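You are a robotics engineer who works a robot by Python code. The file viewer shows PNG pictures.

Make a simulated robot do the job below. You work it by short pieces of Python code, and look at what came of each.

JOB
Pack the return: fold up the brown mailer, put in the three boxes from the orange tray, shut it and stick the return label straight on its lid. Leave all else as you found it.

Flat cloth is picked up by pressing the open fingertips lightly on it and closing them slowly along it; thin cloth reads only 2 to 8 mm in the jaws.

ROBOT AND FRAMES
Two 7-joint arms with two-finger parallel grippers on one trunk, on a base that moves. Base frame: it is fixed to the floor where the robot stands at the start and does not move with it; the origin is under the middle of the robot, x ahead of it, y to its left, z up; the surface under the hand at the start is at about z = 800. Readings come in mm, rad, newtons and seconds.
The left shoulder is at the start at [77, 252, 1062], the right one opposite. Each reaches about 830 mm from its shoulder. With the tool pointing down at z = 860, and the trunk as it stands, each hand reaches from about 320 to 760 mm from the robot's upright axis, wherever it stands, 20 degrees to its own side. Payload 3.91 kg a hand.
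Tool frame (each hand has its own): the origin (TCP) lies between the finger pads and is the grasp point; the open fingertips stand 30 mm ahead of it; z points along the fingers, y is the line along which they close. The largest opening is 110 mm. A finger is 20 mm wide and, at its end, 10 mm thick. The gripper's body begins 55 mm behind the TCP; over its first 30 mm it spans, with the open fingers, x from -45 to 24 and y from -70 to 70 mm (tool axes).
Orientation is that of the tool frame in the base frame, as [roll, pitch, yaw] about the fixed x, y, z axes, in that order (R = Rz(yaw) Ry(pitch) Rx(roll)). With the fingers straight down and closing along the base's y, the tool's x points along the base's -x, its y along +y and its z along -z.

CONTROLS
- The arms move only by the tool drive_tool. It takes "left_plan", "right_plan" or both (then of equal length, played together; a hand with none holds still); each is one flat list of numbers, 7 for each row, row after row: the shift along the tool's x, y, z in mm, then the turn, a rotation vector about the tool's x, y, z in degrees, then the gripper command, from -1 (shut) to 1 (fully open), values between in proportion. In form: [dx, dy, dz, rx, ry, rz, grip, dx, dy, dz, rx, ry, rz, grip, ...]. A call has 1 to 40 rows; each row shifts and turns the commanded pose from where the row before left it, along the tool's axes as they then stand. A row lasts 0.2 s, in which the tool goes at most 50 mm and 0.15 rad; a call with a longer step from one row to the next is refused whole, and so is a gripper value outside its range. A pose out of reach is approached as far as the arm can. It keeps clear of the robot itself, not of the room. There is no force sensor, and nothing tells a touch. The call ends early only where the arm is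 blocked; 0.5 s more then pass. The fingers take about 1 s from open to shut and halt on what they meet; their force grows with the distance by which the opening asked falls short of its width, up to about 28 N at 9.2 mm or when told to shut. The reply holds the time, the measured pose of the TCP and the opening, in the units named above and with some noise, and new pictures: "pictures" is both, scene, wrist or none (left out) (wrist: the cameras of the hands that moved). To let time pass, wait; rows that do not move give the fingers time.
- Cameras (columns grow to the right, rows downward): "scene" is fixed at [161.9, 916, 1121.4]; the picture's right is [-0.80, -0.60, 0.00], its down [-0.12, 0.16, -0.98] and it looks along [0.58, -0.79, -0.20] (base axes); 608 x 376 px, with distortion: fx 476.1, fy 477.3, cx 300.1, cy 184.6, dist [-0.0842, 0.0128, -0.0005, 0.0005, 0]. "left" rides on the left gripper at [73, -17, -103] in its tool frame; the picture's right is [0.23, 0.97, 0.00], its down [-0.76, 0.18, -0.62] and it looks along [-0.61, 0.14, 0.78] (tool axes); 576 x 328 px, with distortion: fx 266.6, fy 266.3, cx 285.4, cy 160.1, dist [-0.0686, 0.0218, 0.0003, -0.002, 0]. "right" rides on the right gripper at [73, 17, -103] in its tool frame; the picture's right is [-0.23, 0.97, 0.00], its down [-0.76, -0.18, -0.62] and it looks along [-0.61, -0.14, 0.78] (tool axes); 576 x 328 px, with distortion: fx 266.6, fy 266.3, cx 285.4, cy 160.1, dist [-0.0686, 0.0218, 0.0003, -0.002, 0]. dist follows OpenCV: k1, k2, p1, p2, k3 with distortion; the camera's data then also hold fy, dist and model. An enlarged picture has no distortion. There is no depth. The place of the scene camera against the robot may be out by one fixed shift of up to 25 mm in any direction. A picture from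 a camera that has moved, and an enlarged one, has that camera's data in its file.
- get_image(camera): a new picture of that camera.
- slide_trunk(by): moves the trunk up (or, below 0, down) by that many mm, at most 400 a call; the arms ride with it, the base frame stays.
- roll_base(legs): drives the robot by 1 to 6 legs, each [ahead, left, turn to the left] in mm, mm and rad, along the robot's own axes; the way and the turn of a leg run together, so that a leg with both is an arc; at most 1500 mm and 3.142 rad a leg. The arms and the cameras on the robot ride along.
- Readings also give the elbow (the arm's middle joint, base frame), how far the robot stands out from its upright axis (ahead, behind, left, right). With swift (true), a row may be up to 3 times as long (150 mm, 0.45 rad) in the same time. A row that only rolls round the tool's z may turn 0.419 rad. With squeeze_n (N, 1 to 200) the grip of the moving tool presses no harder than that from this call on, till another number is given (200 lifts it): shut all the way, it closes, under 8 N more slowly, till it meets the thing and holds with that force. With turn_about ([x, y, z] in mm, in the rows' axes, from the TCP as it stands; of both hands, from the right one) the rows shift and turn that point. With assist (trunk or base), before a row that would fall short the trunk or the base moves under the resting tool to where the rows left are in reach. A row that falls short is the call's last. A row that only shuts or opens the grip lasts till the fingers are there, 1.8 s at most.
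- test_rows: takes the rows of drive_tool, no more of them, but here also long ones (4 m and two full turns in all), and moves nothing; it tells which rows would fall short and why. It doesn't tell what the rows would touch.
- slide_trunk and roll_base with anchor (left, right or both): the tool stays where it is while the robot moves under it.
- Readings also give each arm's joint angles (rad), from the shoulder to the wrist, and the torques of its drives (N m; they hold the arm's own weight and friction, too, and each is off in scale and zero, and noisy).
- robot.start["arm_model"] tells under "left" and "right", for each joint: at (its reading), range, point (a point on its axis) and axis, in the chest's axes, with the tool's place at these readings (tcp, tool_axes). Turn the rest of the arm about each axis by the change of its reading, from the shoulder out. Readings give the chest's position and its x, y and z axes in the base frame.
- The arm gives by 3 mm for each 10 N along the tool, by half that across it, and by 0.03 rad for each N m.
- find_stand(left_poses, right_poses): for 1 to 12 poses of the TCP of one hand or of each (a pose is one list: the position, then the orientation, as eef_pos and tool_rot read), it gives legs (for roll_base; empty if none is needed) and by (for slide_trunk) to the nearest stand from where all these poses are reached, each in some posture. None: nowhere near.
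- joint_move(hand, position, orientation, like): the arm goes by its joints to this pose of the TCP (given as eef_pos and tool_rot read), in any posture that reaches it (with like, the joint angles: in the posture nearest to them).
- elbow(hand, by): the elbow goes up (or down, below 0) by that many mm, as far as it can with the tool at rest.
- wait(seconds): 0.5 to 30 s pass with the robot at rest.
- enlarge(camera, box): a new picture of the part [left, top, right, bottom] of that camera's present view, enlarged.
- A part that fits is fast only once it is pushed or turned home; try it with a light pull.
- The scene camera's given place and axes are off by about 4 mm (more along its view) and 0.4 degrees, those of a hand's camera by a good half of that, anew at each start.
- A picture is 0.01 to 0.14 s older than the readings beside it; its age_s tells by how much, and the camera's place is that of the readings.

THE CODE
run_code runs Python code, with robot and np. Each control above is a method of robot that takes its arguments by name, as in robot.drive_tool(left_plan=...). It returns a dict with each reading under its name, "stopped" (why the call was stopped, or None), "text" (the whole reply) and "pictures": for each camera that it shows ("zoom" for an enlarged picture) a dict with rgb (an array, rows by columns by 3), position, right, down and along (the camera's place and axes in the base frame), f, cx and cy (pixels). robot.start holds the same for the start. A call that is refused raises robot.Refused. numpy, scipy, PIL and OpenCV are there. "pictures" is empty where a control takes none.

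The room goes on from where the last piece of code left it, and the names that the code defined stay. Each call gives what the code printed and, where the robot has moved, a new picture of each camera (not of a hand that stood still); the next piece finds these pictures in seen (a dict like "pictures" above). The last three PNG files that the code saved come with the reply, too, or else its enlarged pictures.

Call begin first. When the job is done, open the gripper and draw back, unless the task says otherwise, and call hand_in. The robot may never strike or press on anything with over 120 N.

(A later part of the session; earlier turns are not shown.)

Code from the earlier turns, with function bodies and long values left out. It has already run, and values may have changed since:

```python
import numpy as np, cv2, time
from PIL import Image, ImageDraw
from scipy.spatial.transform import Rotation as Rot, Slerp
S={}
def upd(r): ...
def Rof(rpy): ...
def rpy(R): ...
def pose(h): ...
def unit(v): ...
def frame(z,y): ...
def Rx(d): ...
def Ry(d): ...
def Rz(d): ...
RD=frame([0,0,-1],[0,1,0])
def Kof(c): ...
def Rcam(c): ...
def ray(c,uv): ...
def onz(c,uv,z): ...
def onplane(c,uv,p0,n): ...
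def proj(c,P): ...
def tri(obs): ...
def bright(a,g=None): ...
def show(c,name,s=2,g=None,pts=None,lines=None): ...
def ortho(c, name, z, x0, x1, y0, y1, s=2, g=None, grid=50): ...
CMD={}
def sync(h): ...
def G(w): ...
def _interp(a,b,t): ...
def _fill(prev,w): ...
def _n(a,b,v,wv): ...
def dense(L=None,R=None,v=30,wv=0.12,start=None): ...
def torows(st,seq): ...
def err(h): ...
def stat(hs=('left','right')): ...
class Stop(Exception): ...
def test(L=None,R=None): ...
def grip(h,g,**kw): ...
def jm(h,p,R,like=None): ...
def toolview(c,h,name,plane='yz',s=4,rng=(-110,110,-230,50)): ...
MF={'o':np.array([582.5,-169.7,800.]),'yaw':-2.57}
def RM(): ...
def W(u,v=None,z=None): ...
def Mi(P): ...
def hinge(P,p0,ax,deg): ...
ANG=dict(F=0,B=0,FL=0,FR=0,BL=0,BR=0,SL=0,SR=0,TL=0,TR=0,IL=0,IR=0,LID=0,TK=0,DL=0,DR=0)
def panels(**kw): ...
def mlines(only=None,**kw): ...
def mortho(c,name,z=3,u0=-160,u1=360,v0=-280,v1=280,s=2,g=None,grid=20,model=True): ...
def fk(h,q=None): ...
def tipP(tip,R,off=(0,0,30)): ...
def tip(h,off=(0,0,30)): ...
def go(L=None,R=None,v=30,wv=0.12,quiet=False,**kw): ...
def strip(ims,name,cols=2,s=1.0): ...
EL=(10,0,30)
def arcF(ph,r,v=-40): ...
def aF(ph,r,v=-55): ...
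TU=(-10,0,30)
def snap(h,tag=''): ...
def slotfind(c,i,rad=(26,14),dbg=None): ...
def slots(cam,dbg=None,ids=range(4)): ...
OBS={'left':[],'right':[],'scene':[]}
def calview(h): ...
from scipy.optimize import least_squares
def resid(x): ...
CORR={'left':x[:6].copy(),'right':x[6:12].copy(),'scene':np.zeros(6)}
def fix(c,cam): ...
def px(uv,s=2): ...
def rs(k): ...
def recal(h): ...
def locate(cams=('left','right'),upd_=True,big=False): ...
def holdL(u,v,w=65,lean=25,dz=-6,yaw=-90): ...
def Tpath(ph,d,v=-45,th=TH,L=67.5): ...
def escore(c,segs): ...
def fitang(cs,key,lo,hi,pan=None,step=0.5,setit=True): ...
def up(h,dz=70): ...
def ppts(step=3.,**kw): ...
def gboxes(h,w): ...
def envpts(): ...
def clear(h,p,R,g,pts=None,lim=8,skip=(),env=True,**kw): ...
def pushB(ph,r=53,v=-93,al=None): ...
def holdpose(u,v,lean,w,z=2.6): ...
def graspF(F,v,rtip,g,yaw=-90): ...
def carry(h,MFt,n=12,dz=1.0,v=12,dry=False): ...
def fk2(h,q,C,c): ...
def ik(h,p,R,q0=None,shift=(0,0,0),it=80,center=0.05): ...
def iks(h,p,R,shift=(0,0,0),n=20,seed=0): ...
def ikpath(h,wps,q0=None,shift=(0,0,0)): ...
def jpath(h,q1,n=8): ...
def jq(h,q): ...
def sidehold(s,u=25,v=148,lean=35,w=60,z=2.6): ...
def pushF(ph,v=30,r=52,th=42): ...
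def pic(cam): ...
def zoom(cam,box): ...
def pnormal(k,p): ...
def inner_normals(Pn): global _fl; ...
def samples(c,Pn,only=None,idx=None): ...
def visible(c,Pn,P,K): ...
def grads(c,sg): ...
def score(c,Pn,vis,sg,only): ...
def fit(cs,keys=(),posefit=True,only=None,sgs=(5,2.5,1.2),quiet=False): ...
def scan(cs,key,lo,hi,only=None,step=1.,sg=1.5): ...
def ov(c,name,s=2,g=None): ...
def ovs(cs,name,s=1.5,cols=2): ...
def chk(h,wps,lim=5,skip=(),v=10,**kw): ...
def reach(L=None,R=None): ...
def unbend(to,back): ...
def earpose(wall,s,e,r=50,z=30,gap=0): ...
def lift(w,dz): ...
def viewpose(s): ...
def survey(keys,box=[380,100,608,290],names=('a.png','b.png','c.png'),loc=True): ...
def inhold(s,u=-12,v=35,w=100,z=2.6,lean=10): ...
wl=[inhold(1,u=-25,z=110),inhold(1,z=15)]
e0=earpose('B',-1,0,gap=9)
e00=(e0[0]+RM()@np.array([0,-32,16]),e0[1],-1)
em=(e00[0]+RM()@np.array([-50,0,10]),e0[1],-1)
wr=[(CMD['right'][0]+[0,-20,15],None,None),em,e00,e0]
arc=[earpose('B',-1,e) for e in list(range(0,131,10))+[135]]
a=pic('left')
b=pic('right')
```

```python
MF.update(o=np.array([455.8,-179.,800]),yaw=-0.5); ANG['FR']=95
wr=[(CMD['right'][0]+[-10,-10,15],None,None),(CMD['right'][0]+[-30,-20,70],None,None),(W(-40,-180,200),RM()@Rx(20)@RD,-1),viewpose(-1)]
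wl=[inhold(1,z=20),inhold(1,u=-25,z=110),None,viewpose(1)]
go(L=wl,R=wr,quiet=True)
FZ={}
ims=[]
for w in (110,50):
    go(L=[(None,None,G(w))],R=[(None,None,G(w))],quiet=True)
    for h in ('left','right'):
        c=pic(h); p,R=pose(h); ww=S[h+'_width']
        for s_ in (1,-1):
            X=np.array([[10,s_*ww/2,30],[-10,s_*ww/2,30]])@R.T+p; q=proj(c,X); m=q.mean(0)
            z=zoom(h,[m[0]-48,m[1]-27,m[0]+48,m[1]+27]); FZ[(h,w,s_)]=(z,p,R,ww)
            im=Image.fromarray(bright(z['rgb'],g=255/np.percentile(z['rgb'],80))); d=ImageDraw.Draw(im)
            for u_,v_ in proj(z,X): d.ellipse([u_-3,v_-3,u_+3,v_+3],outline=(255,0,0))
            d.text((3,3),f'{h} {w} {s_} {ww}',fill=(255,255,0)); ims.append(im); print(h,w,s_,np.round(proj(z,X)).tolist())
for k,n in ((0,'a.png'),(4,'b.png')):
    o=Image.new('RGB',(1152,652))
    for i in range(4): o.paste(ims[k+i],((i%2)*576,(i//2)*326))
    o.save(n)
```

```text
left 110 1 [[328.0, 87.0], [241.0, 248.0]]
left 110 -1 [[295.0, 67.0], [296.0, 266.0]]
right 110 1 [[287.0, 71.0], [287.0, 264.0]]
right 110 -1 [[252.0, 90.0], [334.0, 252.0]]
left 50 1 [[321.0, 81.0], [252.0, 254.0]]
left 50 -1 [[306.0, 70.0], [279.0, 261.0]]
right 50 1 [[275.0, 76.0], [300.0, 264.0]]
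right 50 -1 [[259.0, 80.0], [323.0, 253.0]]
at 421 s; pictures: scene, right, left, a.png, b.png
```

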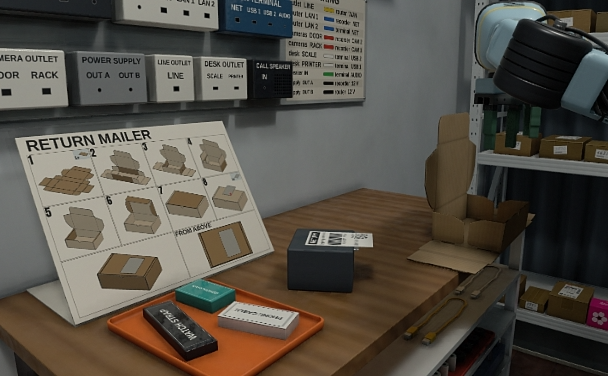

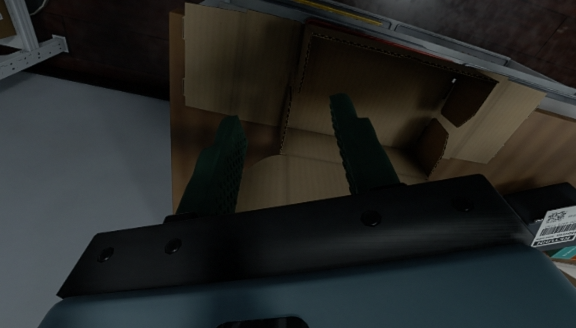

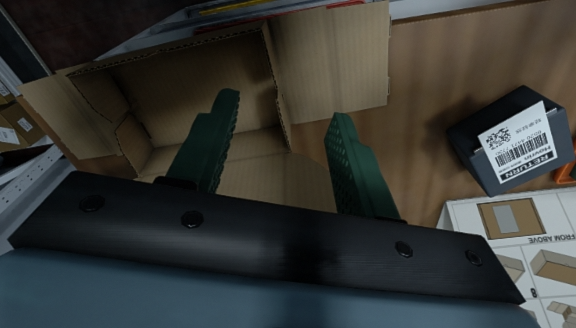

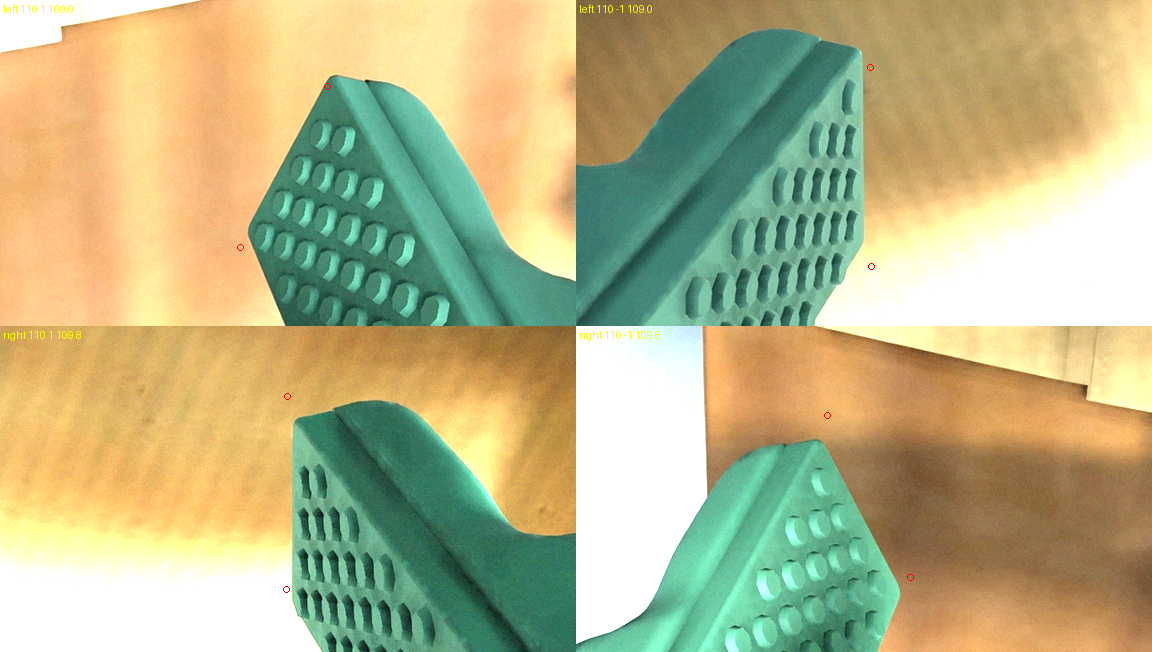

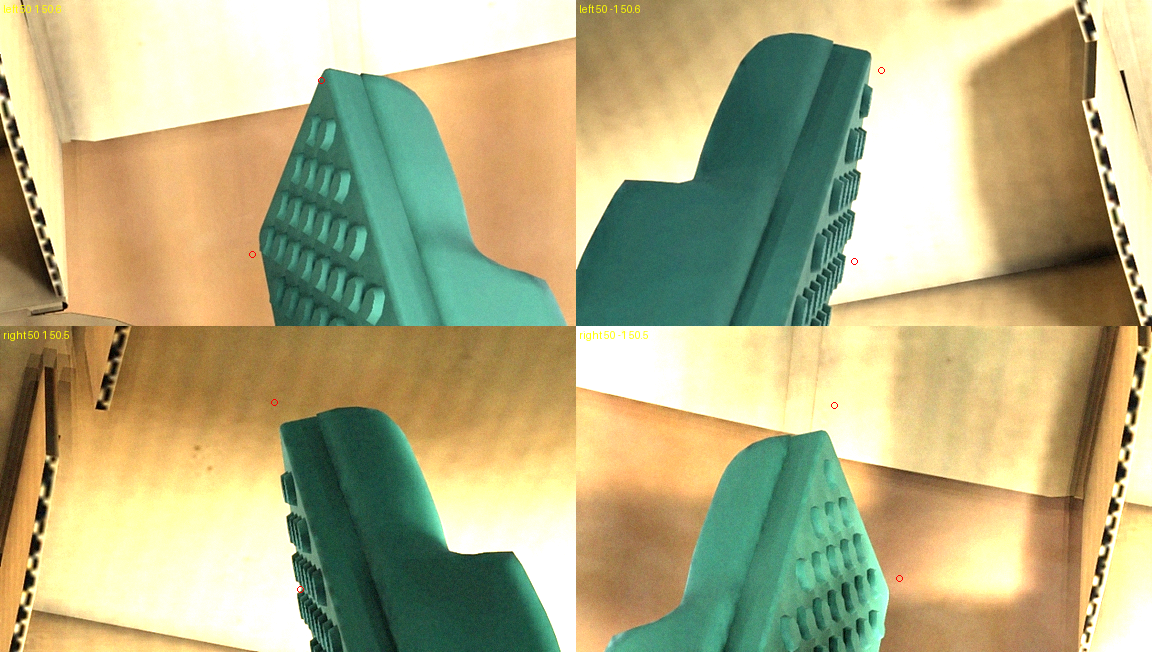

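```python
picks={('left',110,1):[(332,74),(247,232)],('left',110,-1):[(286,49),(287,246)],('right',110,1):[(294,93),None],('right',110,-1):[(243,112),(325,267)],
('left',50,1):[(326,68),(259,240)],('left',50,-1):[(295,51),None],('right',50,1):[(280,97),None],('right',50,-1):[(249,104),(313,268)]}
FO={'left':[],'right':[]}
for k,pk in picks.items():
    z,p,R,ww=FZ[k]; pr,Rr_=z['raw']
    for x_,uv in zip((10,-10),pk):
        if uv is None: continue
        d=unit([(uv[0]-z['cx'])/z['f'],(uv[1]-z['cy'])/z['f'],1]); FO[k[0]].append((d,pr,Rr_,p+R@[x_*0.99,k[2]*(ww/2+0.8),29.8]))
SL0=np.array([[39,108.8,2.6],[-39,108.8,2.6],[39,-108.8,2.6],[-39,-108.8,2.6]])
def resid2(x,det=False):
    r=[];rf=[]; o=np.array([x[12],x[13],800+x[19]]); Xs=o+(SL0*np.array([x[15],x[16],1]))@Rz(x[14]).T
    for k,h in enumerate(('left','right')):
        dR=Rot.from_rotvec(np.radians(x[6*k:6*k+3])).as_matrix(); dt=x[6*k+3:6*k+6]; fs=np.array([1+x[17+k]/100,1+x[17+k]/100,1])
        for i,d,p,Rc,_ in OBS[h]:
            v=Rc@dR@unit(d*fs); e=Xs[i]-p-Rc@dt; r+=list((e-v*(v@e))/0.5)
        for d,p,Rc,X in FO[h]:
            v=Rc@dR@unit(d*fs); e=X-p-Rc@dt; rf+=list((e-v*(v@e))/0.25)
    if det: return np.array(r)*.5,np.array(rf)*.25
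    return np.r_[r,rf,x[0:3]/.4,x[6:9]/.4,x[3:6]/3,x[9:12]/3,x[17:19]/FS,x[19]/.3]
for FS in (0.01,1.0):
    so=least_squares(resid2,np.r_[np.zeros(12),593.4,-167.6,1.28,1,1,0,0,0]); x2=so.x; r1,r2=resid2(x2,True)
    print(x2[:6],x2[6:12],x2[12:15],39*x2[15],108.8*x2[16],x2[17:],'rms',r1.std(),r2.std(),np.abs(r1).max())
print(np.round(r1.reshape(-1,3),1).tolist())
```

```text
[ 0.01 -0.01 -0.04  0.22  0.44  2.38] [ 0.12  0.13 -0.12  0.04 -1.12 -2.01] [ 593.41 -167.55    1.24] 39.225039517035256 109.6997409061314 [-0.    0.    0.11] rms 0.5830376711938619 0.13703244421805985 1.378924173639735
[ 0.09 -0.05 -0.03  0.36  0.72  0.77] [ 0.11  0.08 -0.12  0.2  -1.19 -1.11] [ 593.4  -167.57    1.22] 39.18503509714343 109.64299615346009 [-0.86  0.45  0.03] rms 0.5688553702119746 0.13538451986900868 1.3217314954830837
[[0.9, 1.3, 0.7], [0.7, 1.3, 0.3], [1.2, 0.4, 0.3], [0.1, 0.4, 0.2], [-0.1, 0.2, 0.0], [-0.1, 0.1, -0.1], [-0.5, 0.4, -0.0], [-0.2, -1.0, -0.8], [-0.4, -0.8, -0.6], [0.5, -1.2, -0.7], [0.3, -1.1, -0.8], [-0.0, 0.1, -0.0], [0.1, 0.1, 0.0], [-0.1, -0.2, 0.1], [-1.2, 0.1, -0.5], [-1.2, 0.3, -0.2], [-0.8, 0.6, -0.5], [-0.2, 0.4, -0.2], [0.3, -0.4, -0.1], [-0.3, 0.0, 0.0], [-0.7, -0.0, -0.2], [-0.2, 0.1, -0.0], [-0.5, -0.3, 0.4], [1.1, -0.6, 0.8], [0.7, 0.1, 0.5], [-1.2, -0.9, -0.4], [-0.7, 0.2, -0.4], [-0.7, 0.2, -0.2], [-0.7, -0.3, -0.5], [-0.7, -0.2, -0.4], [1.0, -0.1, 0.4], [0.2, -0.3, 0.2], [0.4, -0.1, 0.2], [1.1, -0.6, 0.6], [0.5, -0.5, 0.5], [0.6, -0.1, 0.1], [0.5, -0.1, -0.0], [-0.6, -0.1, -0.0], [-0.5, 0.2, -0.0], [0.8, 1.0, 0.7], [0.8, 1.2, 0.6]]
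at 421 s; pictures: none, as the robot has not moved
```

```python
CORR['left']=np.array([0.01,-0.01,-0.04,0.22,0.44,2.38]); CORR['right']=np.array([0.12,0.13,-0.12,0.04,-1.12,-2.01])
go(L=[(None,None,1)],R=[(None,None,1)],quiet=True)
a,b,s=survey(['FL','BL','FR','BR','F','B'])
def pushS(sd,ph,r=50,u=-59):
    a=np.radians(ph); w=np.array([0,sd*np.cos(a),np.sin(a)]); no=np.array([0,sd*np.sin(a),-np.cos(a)])
    al=np.radians(np.interp(ph,[0,90],[5,8])); ga=np.radians(np.interp(ph,[0,90],[8,20]))
    back=unit(np.array([-1,0,0])*np.cos(al)+no*np.sin(al)+w*np.tan(ga))
    z=-back; x=unit(no-z*(no@z)); y=np.cross(z,x); R=RM()@np.c_[x,y,z]
    T=np.array([u,sd*115.5,1.3])+w*r+no*1.3
    return tipP(W(T),R,TU),R,-1
for ph in (-10,0,20,45,70,90): print(ph,clear('right',*pushS(-1,ph),SR=max(ph,0),skip=[('tip','SR')]))
```

```text
fit o [ 455.3 -179.3] yaw -0.95 moved [1.  0.7] -0.05 {'FL': np.float64(89.0), 'BL': np.float64(93.0), 'FR': np.float64(96.4), 'BR': np.float64(93.4), 'F': np.float64(88.5), 'B': np.float64(88.6)} score 1709 n [977, 988, 1342]
t 422.1
-10 []
0 []
20 [('tip-', 'table', 7.2)]
45 []
70 []
90 [('tip+', 'F', 6.0), ('tip-', 'F', 6.5), ('tip+', 'FR', 7.2), ('tip-', 'FR', 7.6)]
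at 422 s; pictures: scene, right, left, a.png, b.png, c.png
```

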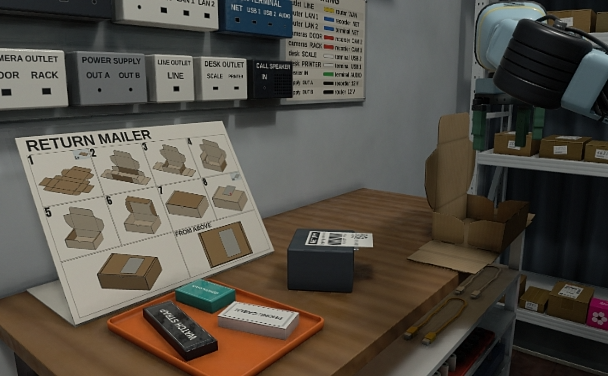

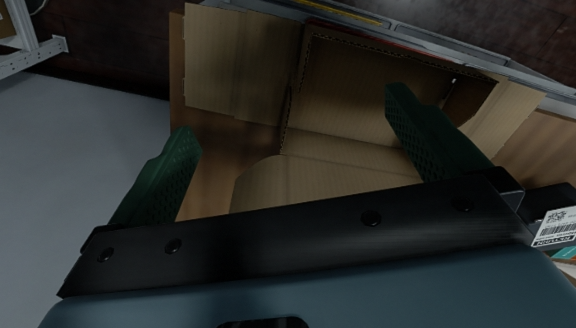

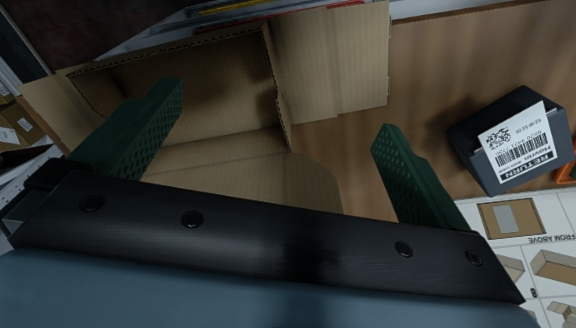

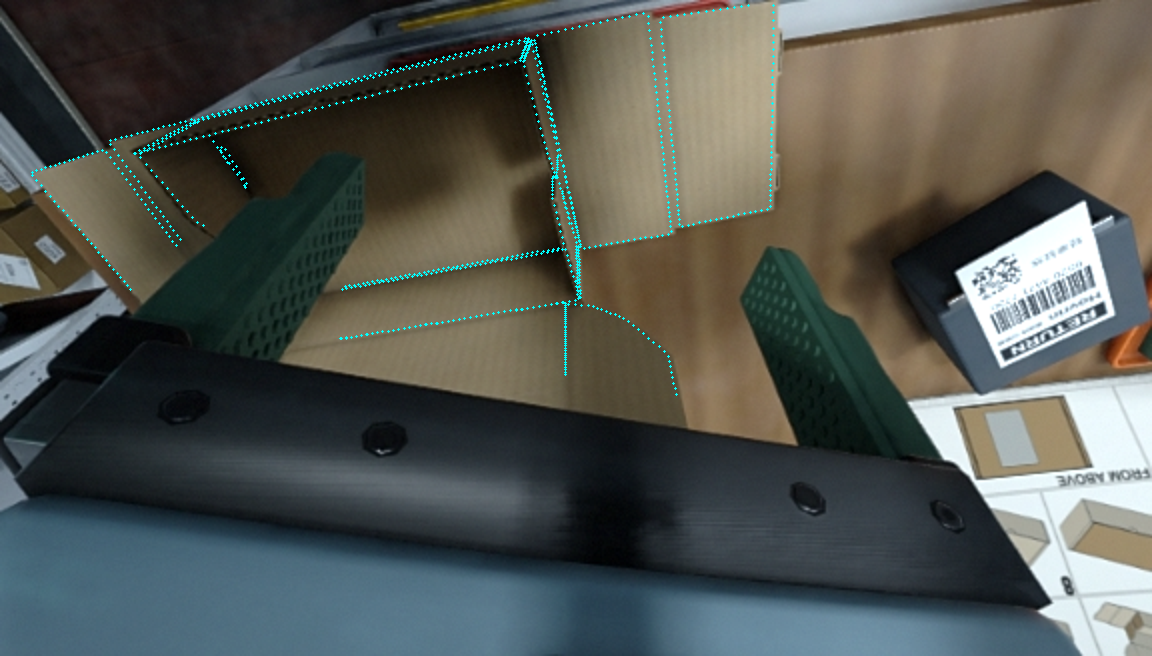

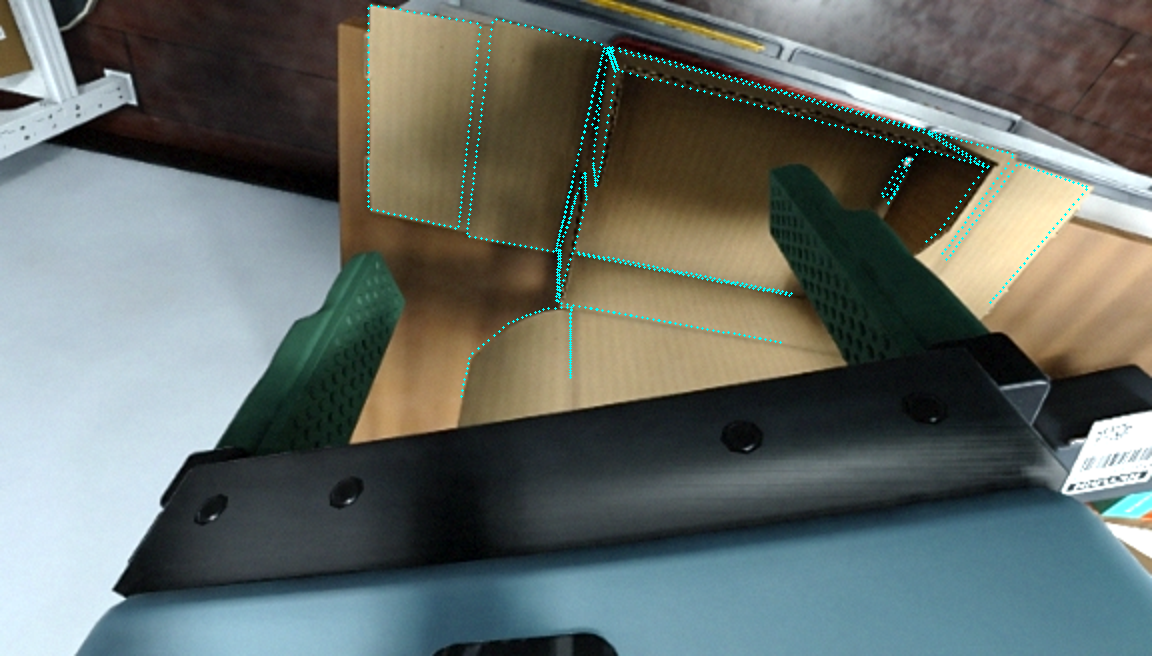

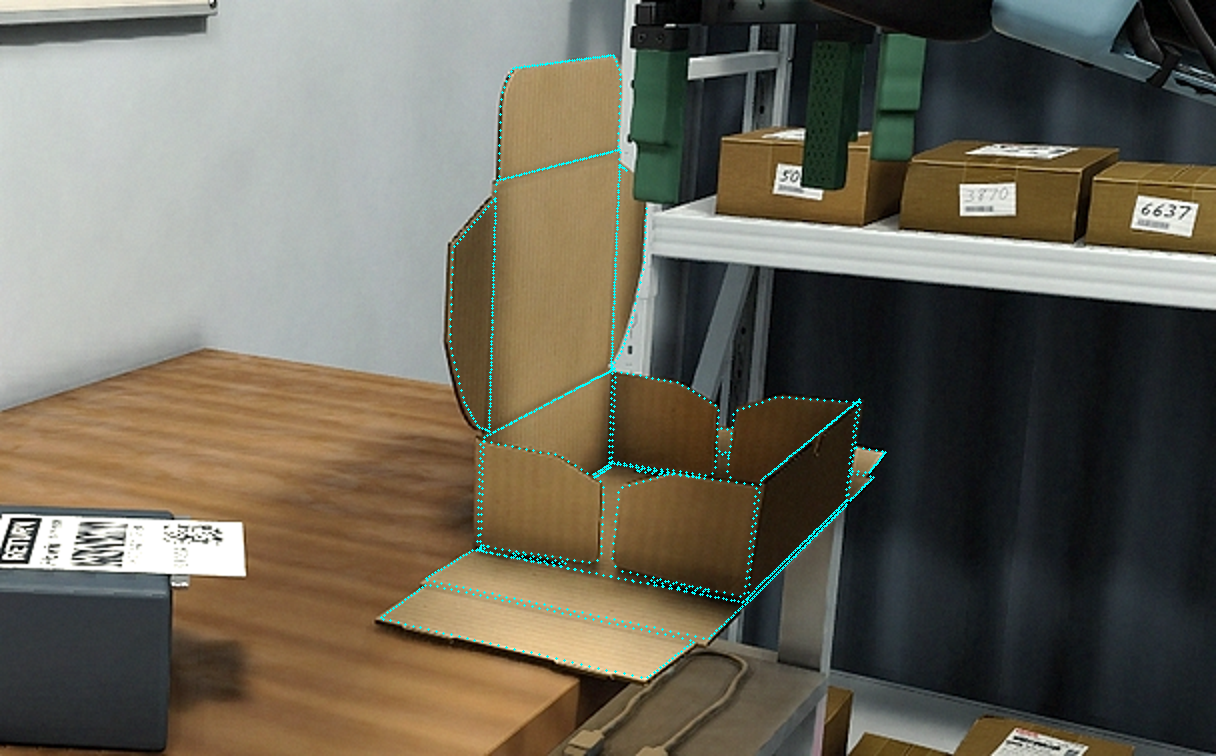

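```python
_panels=panels
def panels(**kw): return {k:p*[1,1.006,1] for k,p in _panels(**kw).items()}
VS=116.2
MF['o']=W(0,1.2,0)
def pushS(sd,ph,r=50,u=-59):
    a=np.radians(ph); w=np.array([0,sd*np.cos(a),np.sin(a)]); no=np.array([0,sd*np.sin(a),-np.cos(a)])
    al=np.radians(np.interp(ph,[0,90],[5,8])); ga=np.radians(np.interp(ph,[0,90],[8,20]))
    back=unit(np.array([-1,0,0])*np.cos(al)+no*np.sin(al)+w*np.tan(ga))
    z=-back; x=unit(no-z*(no@z)); y=np.cross(z,x); R=RM()@np.c_[x,y,z]
    return tipP(W(np.array([u,sd*VS,1.3])+w*r+no*1.3),R,TU),R,-1
def wayS(sd):
    p0,Rs0,_=pushS(sd,0); Rv=RM()@Ry(-15)@RD; Rh=RM()@Ry(-55)@RD
    return [(tipP(W(-105,sd*190,90),Rv),Rv,-1),(tipP(W(-103,sd*190,-45),Rv),Rv,-1),(tipP(W(-92,sd*185,-50),Rh),Rh,-1),(tipP(W(-88,sd*175,-30),Rs0,TU),Rs0,-1),(p0+[-3,0,-8],Rs0,-1)]
wl=[inhold(1,u=-25,v=-5,z=110),inhold(1,v=-5,z=15)]; wr=wayS(-1)
chk('left',wl); chk('right',wr); arc=[pushS(-1,p) for p in range(0,91,10)]
print(reach(R=wr+arc))
```

```text
chk left {}
chk right {}
True
at 422 s; pictures: scene
```

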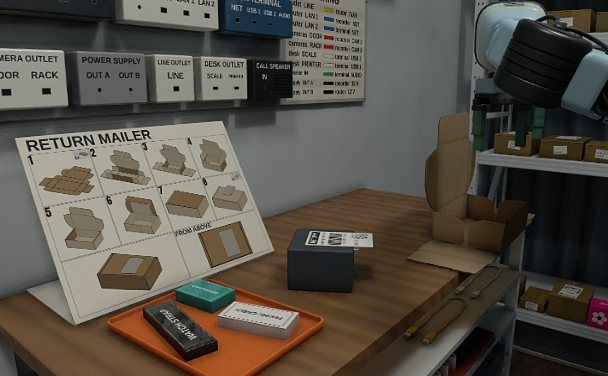

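```python
go(R=wr[:2],quiet=True); go(L=wl,quiet=True); go(L=[inhold(1,v=-5,z=-8)],v=10)
go(R=wr[2:],v=20); assert reach(R=arc)
go(R=arc[:6],v=8); a=pic('left'); ANG['SR']=48; s=zoom('scene',[400,150,560,290]); ovs([a,s],'a.png',s=1.2)
```

```text
L p [ 446.3 -183.5  834. ] err [-1.5 -0.5 10.7] aerr [ 0.  -0.4  0.2] w 100.1 q [ 2.22  0.22 -1.79  1.61  1.46 -1.34  1.45] elb [ 339.  113. 1078.]
R p [ 360.4 -347.4  778.4] err [-1.3 -0.5 -1. ] aerr [-0.4 -0.1 -0.2] w 0.2 q [ 1.51  0.78 -2.02  2.15 -1.04 -1.54  1.96] elb [ 171. -647.  900.]
R p [ 364.  -341.7  835.3] err [-1.8 -0.9 -0.5] aerr [ 0.1 -0.  -0. ] w 0.2 q [ 1.87  0.87 -2.16  2.41 -0.67 -1.42  1.06] elb [ 192. -666.  982.]
at 435 s; pictures: scene, right, left, a.png
```

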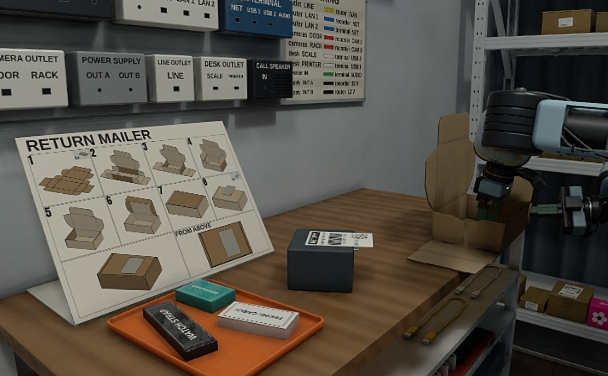

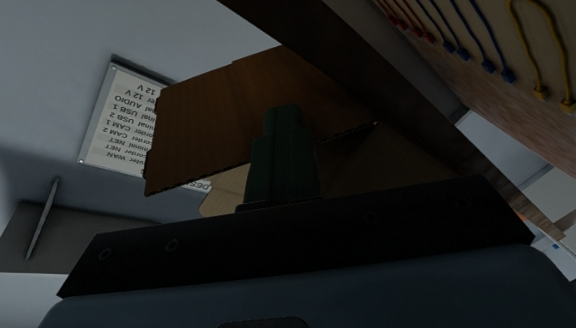

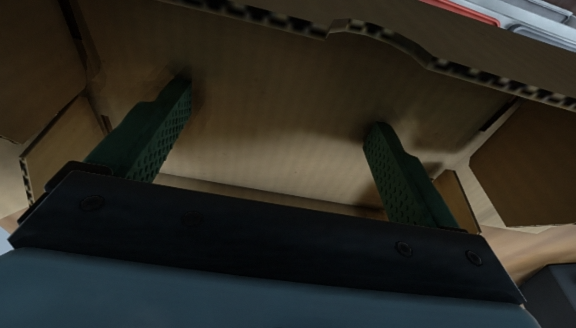

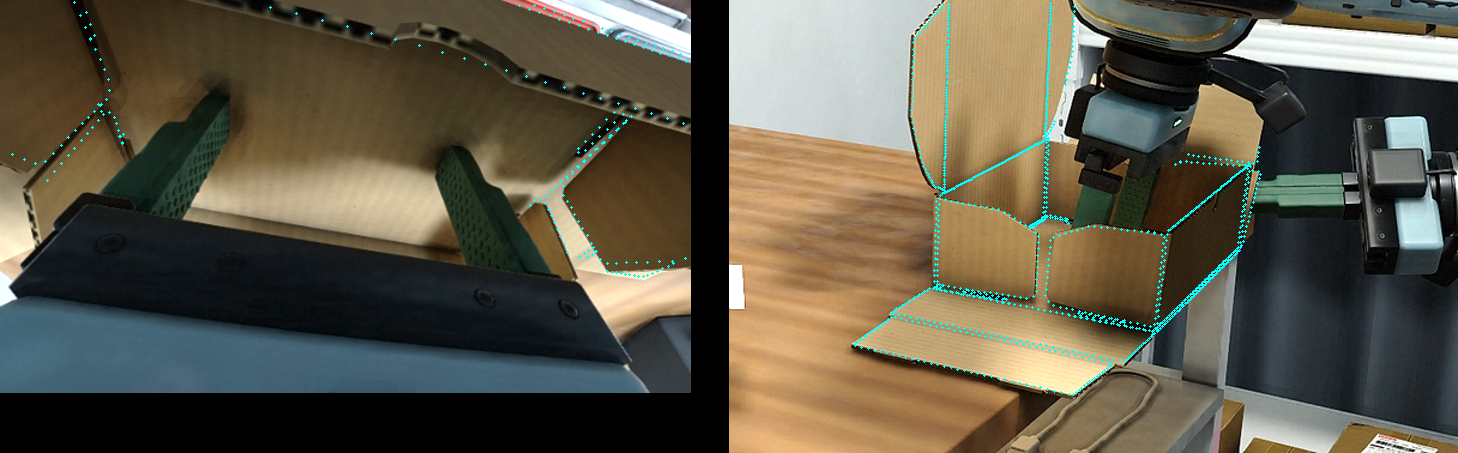

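```python
go(R=[pushS(-1,p) for p in (58,66,74,81,87,93)],v=8); ANG['SR']=90; b1=pic('right'); print(S['right_joint torques'])
go(R=[pushS(-1,p) for p in (80,68,56,45,38)],v=10); b=pic('right'); scan([b],'SR',40,75,only=['SR','IR']); ov(b,'b.png'); sv=ANG['SR']; ANG['SR']=90; ov(b1,'a.png'); ANG['SR']=sv
```

```text
R p [ 365.7 -306.1  861.8] err [-1.8 -1.3 -0. ] aerr [-0.5 -0.3 -0.3] w 0.2 q [ 2.12  0.61 -2.13  2.49 -0.06 -1.68  0.37] elb [ 260. -604. 1038.]
[13.81, -0.74, 7.29, 4.16, -1.24, 0.53, -0.15]
R p [ 363.9 -346.1  824.6] err [-1.6  0.2 -0.1] aerr [ 0.  -0.1 -0.2] w 0.2 q [ 1.78  0.88 -2.12  2.36 -0.8  -1.41  1.28] elb [ 184. -672.  961.]
scan SR 54.0 73.1 med 35.7
at 440 s; pictures: scene, right, b.png, a.png
```

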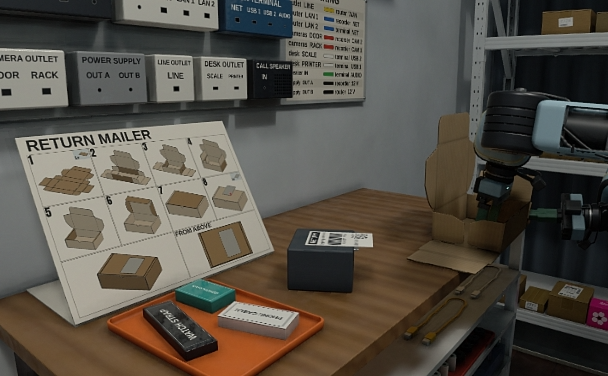

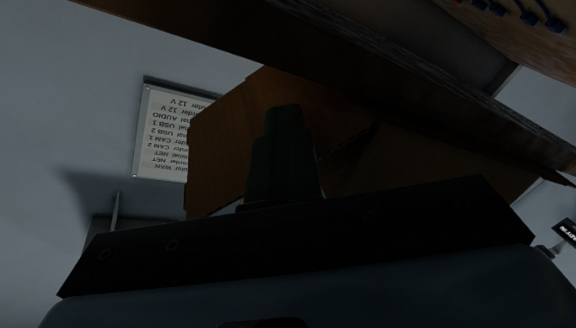

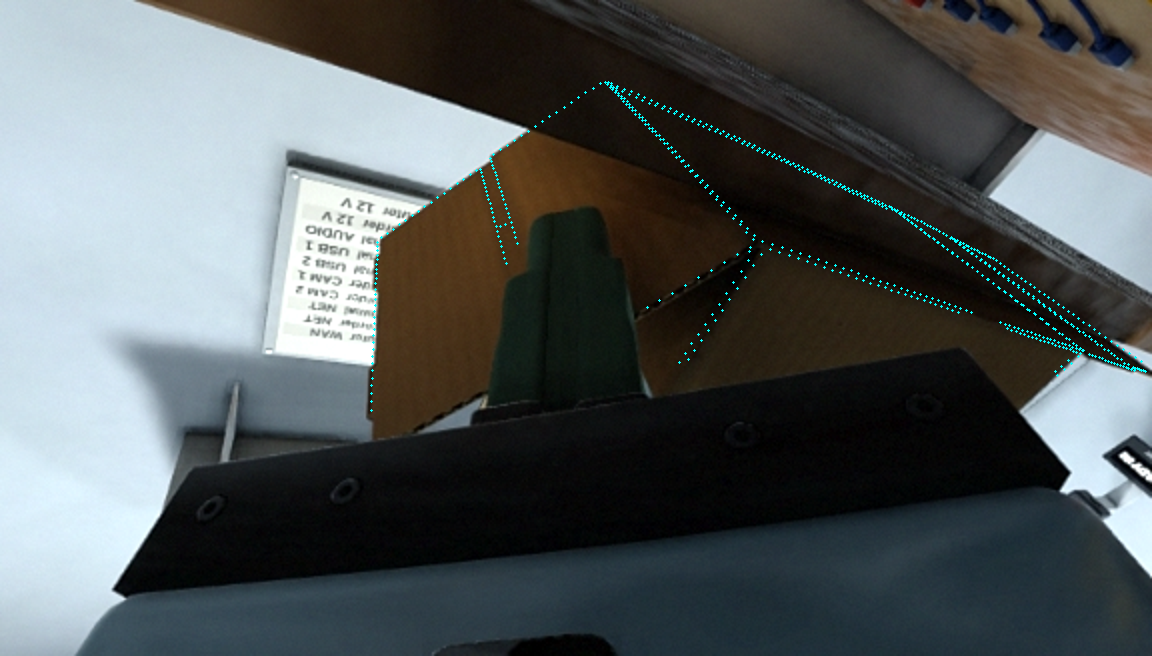

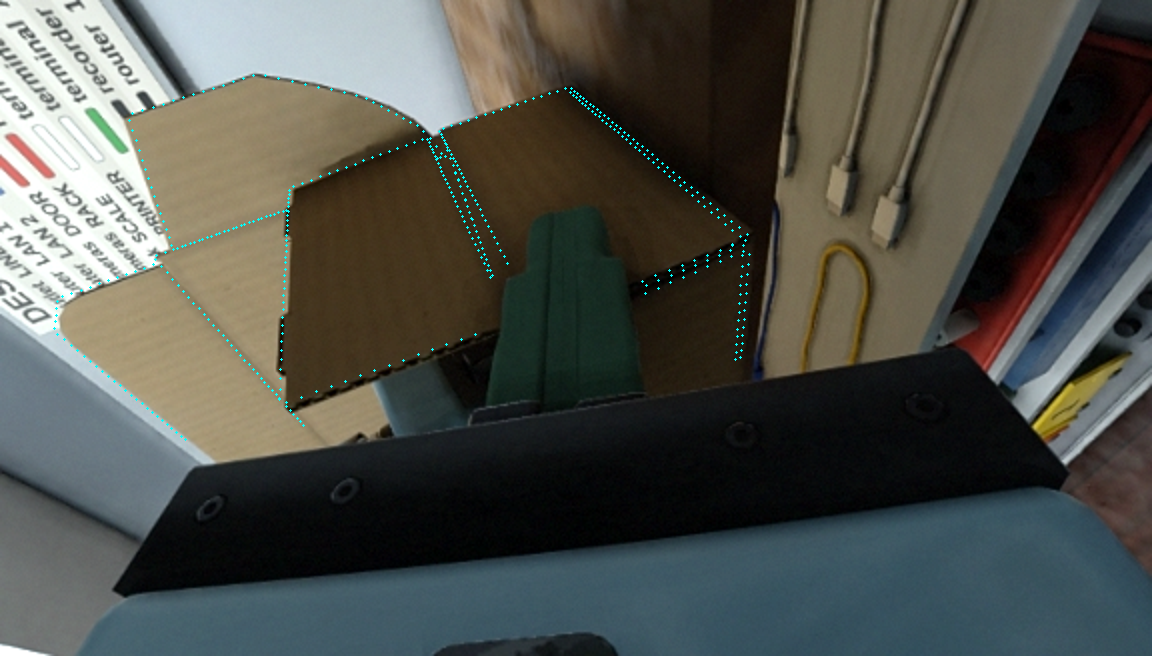

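```python
def chain(Sd,tot,ro,ri):
    d=lambda a:np.array([-np.cos(np.radians(a)),np.sin(np.radians(a))]); n=lambda a:np.array([-np.sin(np.radians(a)),-np.cos(np.radians(a))])
    H=np.array([0,1.3]); T=H+68.4*d(Sd); I=T+6.8*d(Sd+tot/2)
    return H+ro*d(Sd)+1.3*n(Sd), I+ri*d(Sd+tot)+1.3*n(Sd+tot), n(Sd+tot)
def pose2(sd,mid,yv,w,u0):
    Y=np.array([0,-sd*yv[0],yv[1]]); Z=np.array([0,-sd*yv[1],-yv[0]])
    X=np.array([-1.,0,0]); R=RM()@np.c_[X,np.cross(Z,X),Z]
    return tipP(W(u0,sd*(VS-mid[0]),mid[1]),R),R,G(w)
def roll2(sd,tot,a=40,u0=-5,Sd=90,dw=0):
    O,I,n=chain(Sd,tot,68.4-a,a); y=unit(I-O)
    return pose2(sd,(O+I)/2,y,np.linalg.norm(I-O)+dw,u0)
def roll1(sd,Sd,tot,a=40,u0=-5,gap=0):
    O,I,_=chain(90,50,68.4-a,a); y=unit(I-O); w=np.linalg.norm(I-O)
    _,I,n=chain(Sd,tot,0,a); I=I+n*(max(0,-(y@n))*8.5+gap)
    return pose2(sd,I-y*w/2,y,w,u0)
def outhold(s,u=8,v=40,w=70,z=2.6,lean=25):
    R=RM()@Rx(-s*lean)@Rz(-90*s)@RD
    return tipP(W(u,s*v,z),R,EL),R,G(w)
P1=[(54,0),(63,8),(72,16),(81,24),(90,32),(90,41)]
for Sd,t in P1: print(Sd,t,clear('right',*roll1(-1,Sd,t),SR=Sd,TR=t/2,IR=t/2,lim=6))
for t in (50,70,90,110,130,150,170,180): w=roll2(-1,t); print(t,round((w[2]+1)*55,1),clear('right',*w,SR=90,TR=t/2,IR=t/2,lim=4,skip=[('tip','FR'),('tip','BR'),('fin','FR'),('fin','BR')]), clear('left',*outhold(1),SR=90,TR=t/2,IR=t/2,skip=[('tip','base'),('tip','table')],lim=10))
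```

```text
54 0 [('tip+', 'IR', 1.0)]
63 8 [('tip+', 'IR', 1.4)]
72 16 [('tip+', 'IR', 2.1)]
81 24 [('tip+', 'IR', 2.6)]
90 32 [('tip+', 'IR', 3.1)]
90 41 [('tip+', 'IR', 3.1)]
50 80.4 [('tip-', 'SR', 3.0), ('tip+', 'IR', 3.1)] [('body', 'B', 9.9), ('body', 'LID', 8.9), ('wrist', 'LID', 9.8), ('wrist', 'TK', 11.7), ('body', 'DL', 9.6), ('wrist', 'DL', 7.4)]
70 73.8 [('tip-', 'SR', 3.0), ('tip+', 'IR', 3.1)] [('body', 'B', 9.9), ('body', 'LID', 8.9), ('wrist', 'LID', 9.8), ('wrist', 'TK', 11.7), ('body', 'DL', 9.6), ('wrist', 'DL', 7.4)]
90 65.2 [('tip-', 'SR', 3.0), ('tip+', 'IR', 3.0)] [('body', 'B', 9.9), ('body', 'LID', 8.9), ('wrist', 'LID', 9.8), ('wrist', 'TK', 11.7), ('body', 'DL', 9.6), ('wrist', 'DL', 7.4)]
110 54.8 [('tip-', 'SR', 3.0), ('tip+', 'IR', 2.9)] [('body', 'B', 9.9), ('body', 'LID', 8.9), ('wrist', 'LID', 9.8), ('wrist', 'TK', 11.7), ('body', 'DL', 9.6), ('wrist', 'DL', 7.4)]
130 43.0 [('tip-', 'SR', 3.0), ('tip+', 'IR', 2.8)] [('body', 'B', 9.9), ('body', 'LID', 8.9), ('wrist', 'LID', 9.8), ('wrist', 'TK', 11.7), ('body', 'DL', 9.6), ('wrist', 'DL', 7.4)]
150 30.0 [('tip-', 'SR', 2.9), ('tip+', 'IR', 2.7)] [('body', 'B', 9.9), ('body', 'LID', 8.9), ('wrist', 'LID', 9.8), ('wrist', 'TK', 11.7), ('body', 'DL', 9.6), ('wrist', 'DL', 7.4)]
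170 16.4 [('tip-', 'SR', 2.7), ('tip+', 'IR', 2.6)] [('body', 'B', 9.9), ('body', 'LID', 8.9), ('wrist', 'LID', 9.8), ('wrist', 'TK', 11.7), ('body', 'DL', 9.6), ('wrist', 'DL', 7.4)]
180 9.4 [('tip-', 'SR', 2.6), ('fin-', 'SR', 2.6), ('tip+', 'IR', 2.6), ('fin+', 'IR', 2.6)] [('body', 'B', 9.9), ('body', 'LID', 8.9), ('wrist', 'LID', 9.8), ('wrist', 'TK', 11.7), ('body', 'DL', 9.6), ('wrist', 'DL', 7.4)]
at 440 s; pictures: none, as the robot has not moved
```

```python
st=roll1(-1,54,0,gap=14)
Rh=RM()@Rz(25)@Ry(-55)@RD; Rm_=RM()@Rx(35)@Ry(-20)@RD
p,R,g=CMD['right']
wr=[(p+RM()@np.array([-22,-15,-12]),R,-1),(tipP(W(-92,-215,-10),Rh),Rh,-1),(tipP(W(-95,-240,70),Rm_),Rm_,G(60)),(st[0]+RM()@np.array([-30,-25,15]),st[1],st[2]),st]
wl=[inhold(1,v=-5,z=25),inhold(1,u=-20,v=20,w=70,z=95),outhold(1,u=-8,z=90),outhold(1,u=4,z=15)]
chk('right',wr); chk('left',wl[1:])
path=[roll1(-1,*p) for p in P1]+[roll2(-1,t) for t in range(50,181,10)]
print(reach(L=wl),reach(R=wr))
```

```text
chk right {('tip-', 'table'): -0.0}
chk left {('tip+', 'base'): -0.8, ('tip-', 'base'): -0.8, ('tip+', 'table'): 1.4, ('tip-', 'table'): 1.7, ('wrist', 'LID'): 14.0, ('wrist', 'DL'): 13.5}
True True
at 440 s; pictures: scene
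```

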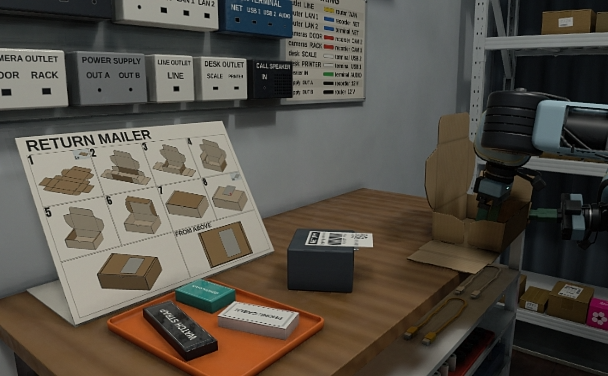

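```python
s0=roll1(-1,54,0); st=(s0[0]+RM()@np.array([0,-16,4]),s0[1],s0[2])
wr[-2]=(st[0]+RM()@np.array([-30,-20,20]),st[1],st[2]); wr[-1]=st
chk('right',wr)
go(R=wr,v=25); go(L=wl,v=25,quiet=True); go(L=[outhold(1,u=4,z=-9)],v=10)
print(reach(R=path))
a=pic('left'); b=pic('right'); fit([a,b],['SR']); ov(a,'a.png'); ov(b,'b.png')
```

```text
chk right {}
R p [ 445.1 -429.2  871. ] err [-1.  -0.1  1.4] aerr [-0.2 -0.3  0.3] w 80.5 q [ 2.01  1.04 -1.71  1.52  2.72 -1.06 -0.06] elb [ 162. -700. 1029.]
L p [ 459.3 -134.4  834.1] err [-0.7  0.1 11.7] aerr [-0.3 -0.1  0.2] w 69.8 q [ 2.01  0.54 -1.57  1.65  1.66 -1.12 -0.48] elb [ 309.  215. 1025.]
True
fit o [ 453.3 -183.1] yaw -0.45 moved [-2. -5.] 0.5 {'SR': np.float64(57.0)} score 239 n [157, 405]
at 451 s; pictures: scene, right, left, a.png, b.png
```

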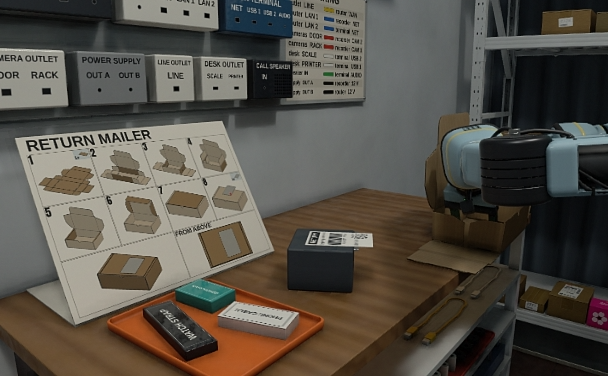

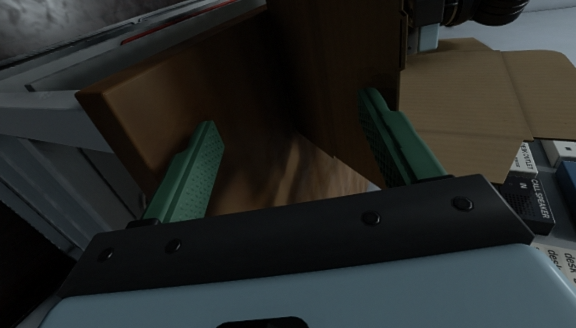

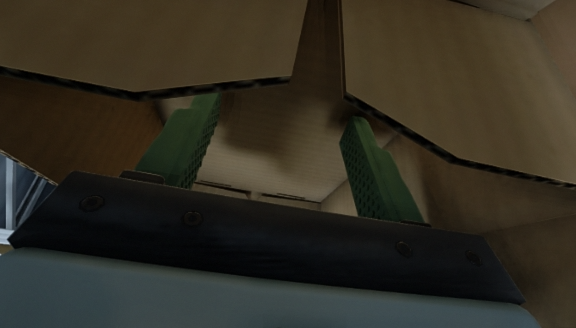

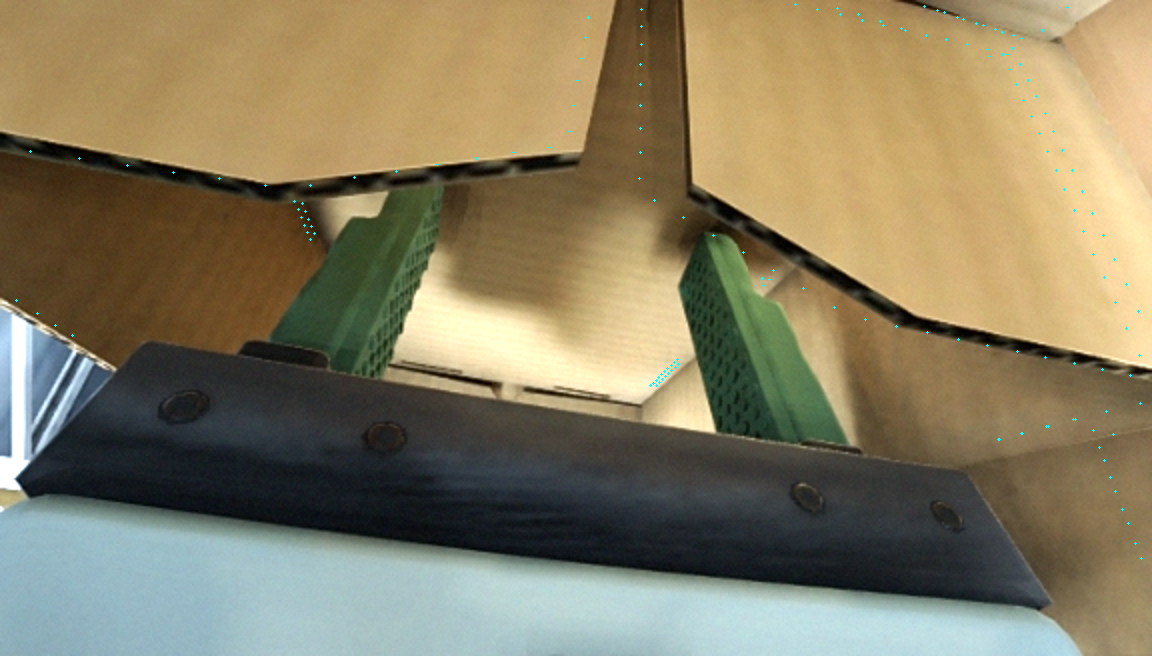

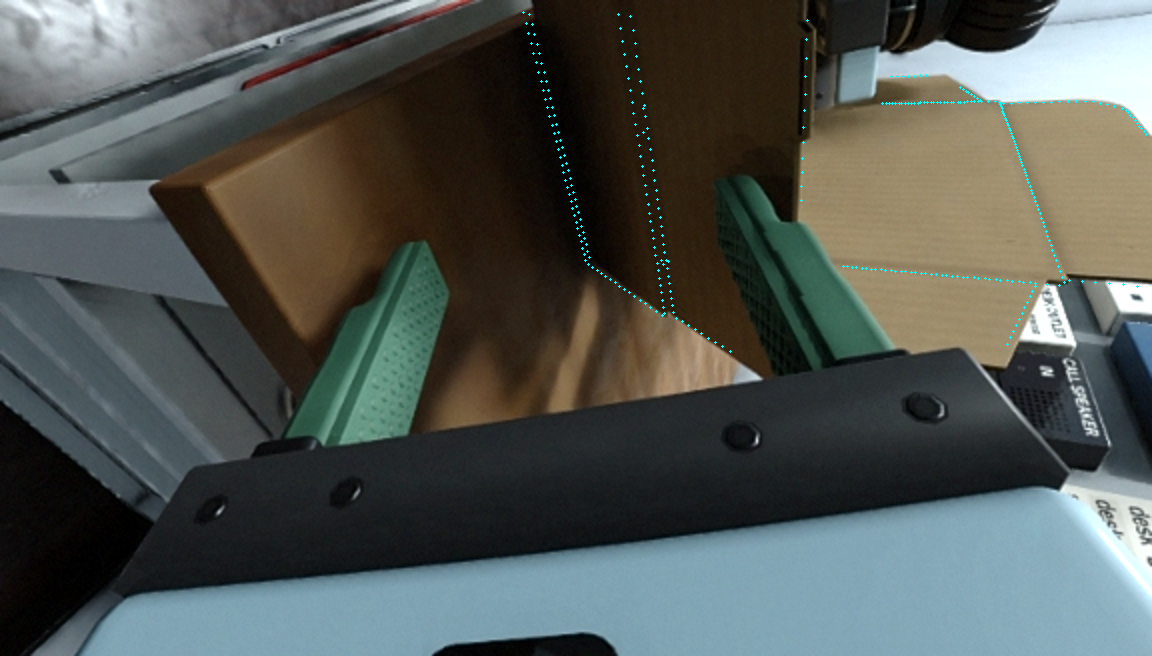

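```python
MF.update(o=np.array([455.3,-178.1,800]),yaw=-0.95)
go(R=[roll1(-1,*p) for p in P1],v=8,wv=0.08); ANG.update(SR=90,TR=20,IR=20); b1=pic('right'); ov(b1,'a.png')
go(R=[roll2(-1,t,dw=-2) for t in (50,62,76,90)],v=8,wv=0.08); ANG.update(SR=90,TR=45,IR=45); b2=pic('right'); ov(b2,'b.png'); print(S['right_joint torques'])
```

```text
R p [ 446.1 -311.5  884.7] err [-2.  -0.8  1.3] aerr [-0.1 -0.3  0.2] w 80.5 q [ 1.87  0.87 -1.49  1.66  2.47 -0.85  0.26] elb [ 199. -667.  998.]
R p [ 447.3 -293.5  875.4] err [-1.1  0.2  1.4] aerr [ 0.2 -0.5 -0.1] w 63.9 q [ 2.14  0.78 -1.72  1.72  2.17 -0.85  0.63] elb [ 231. -642. 1055.]
[16.89, -0.07, 8.36, 2.13, 0.28, 0.5, -0.09]
at 457 s; pictures: scene, right, a.png, b.png
```

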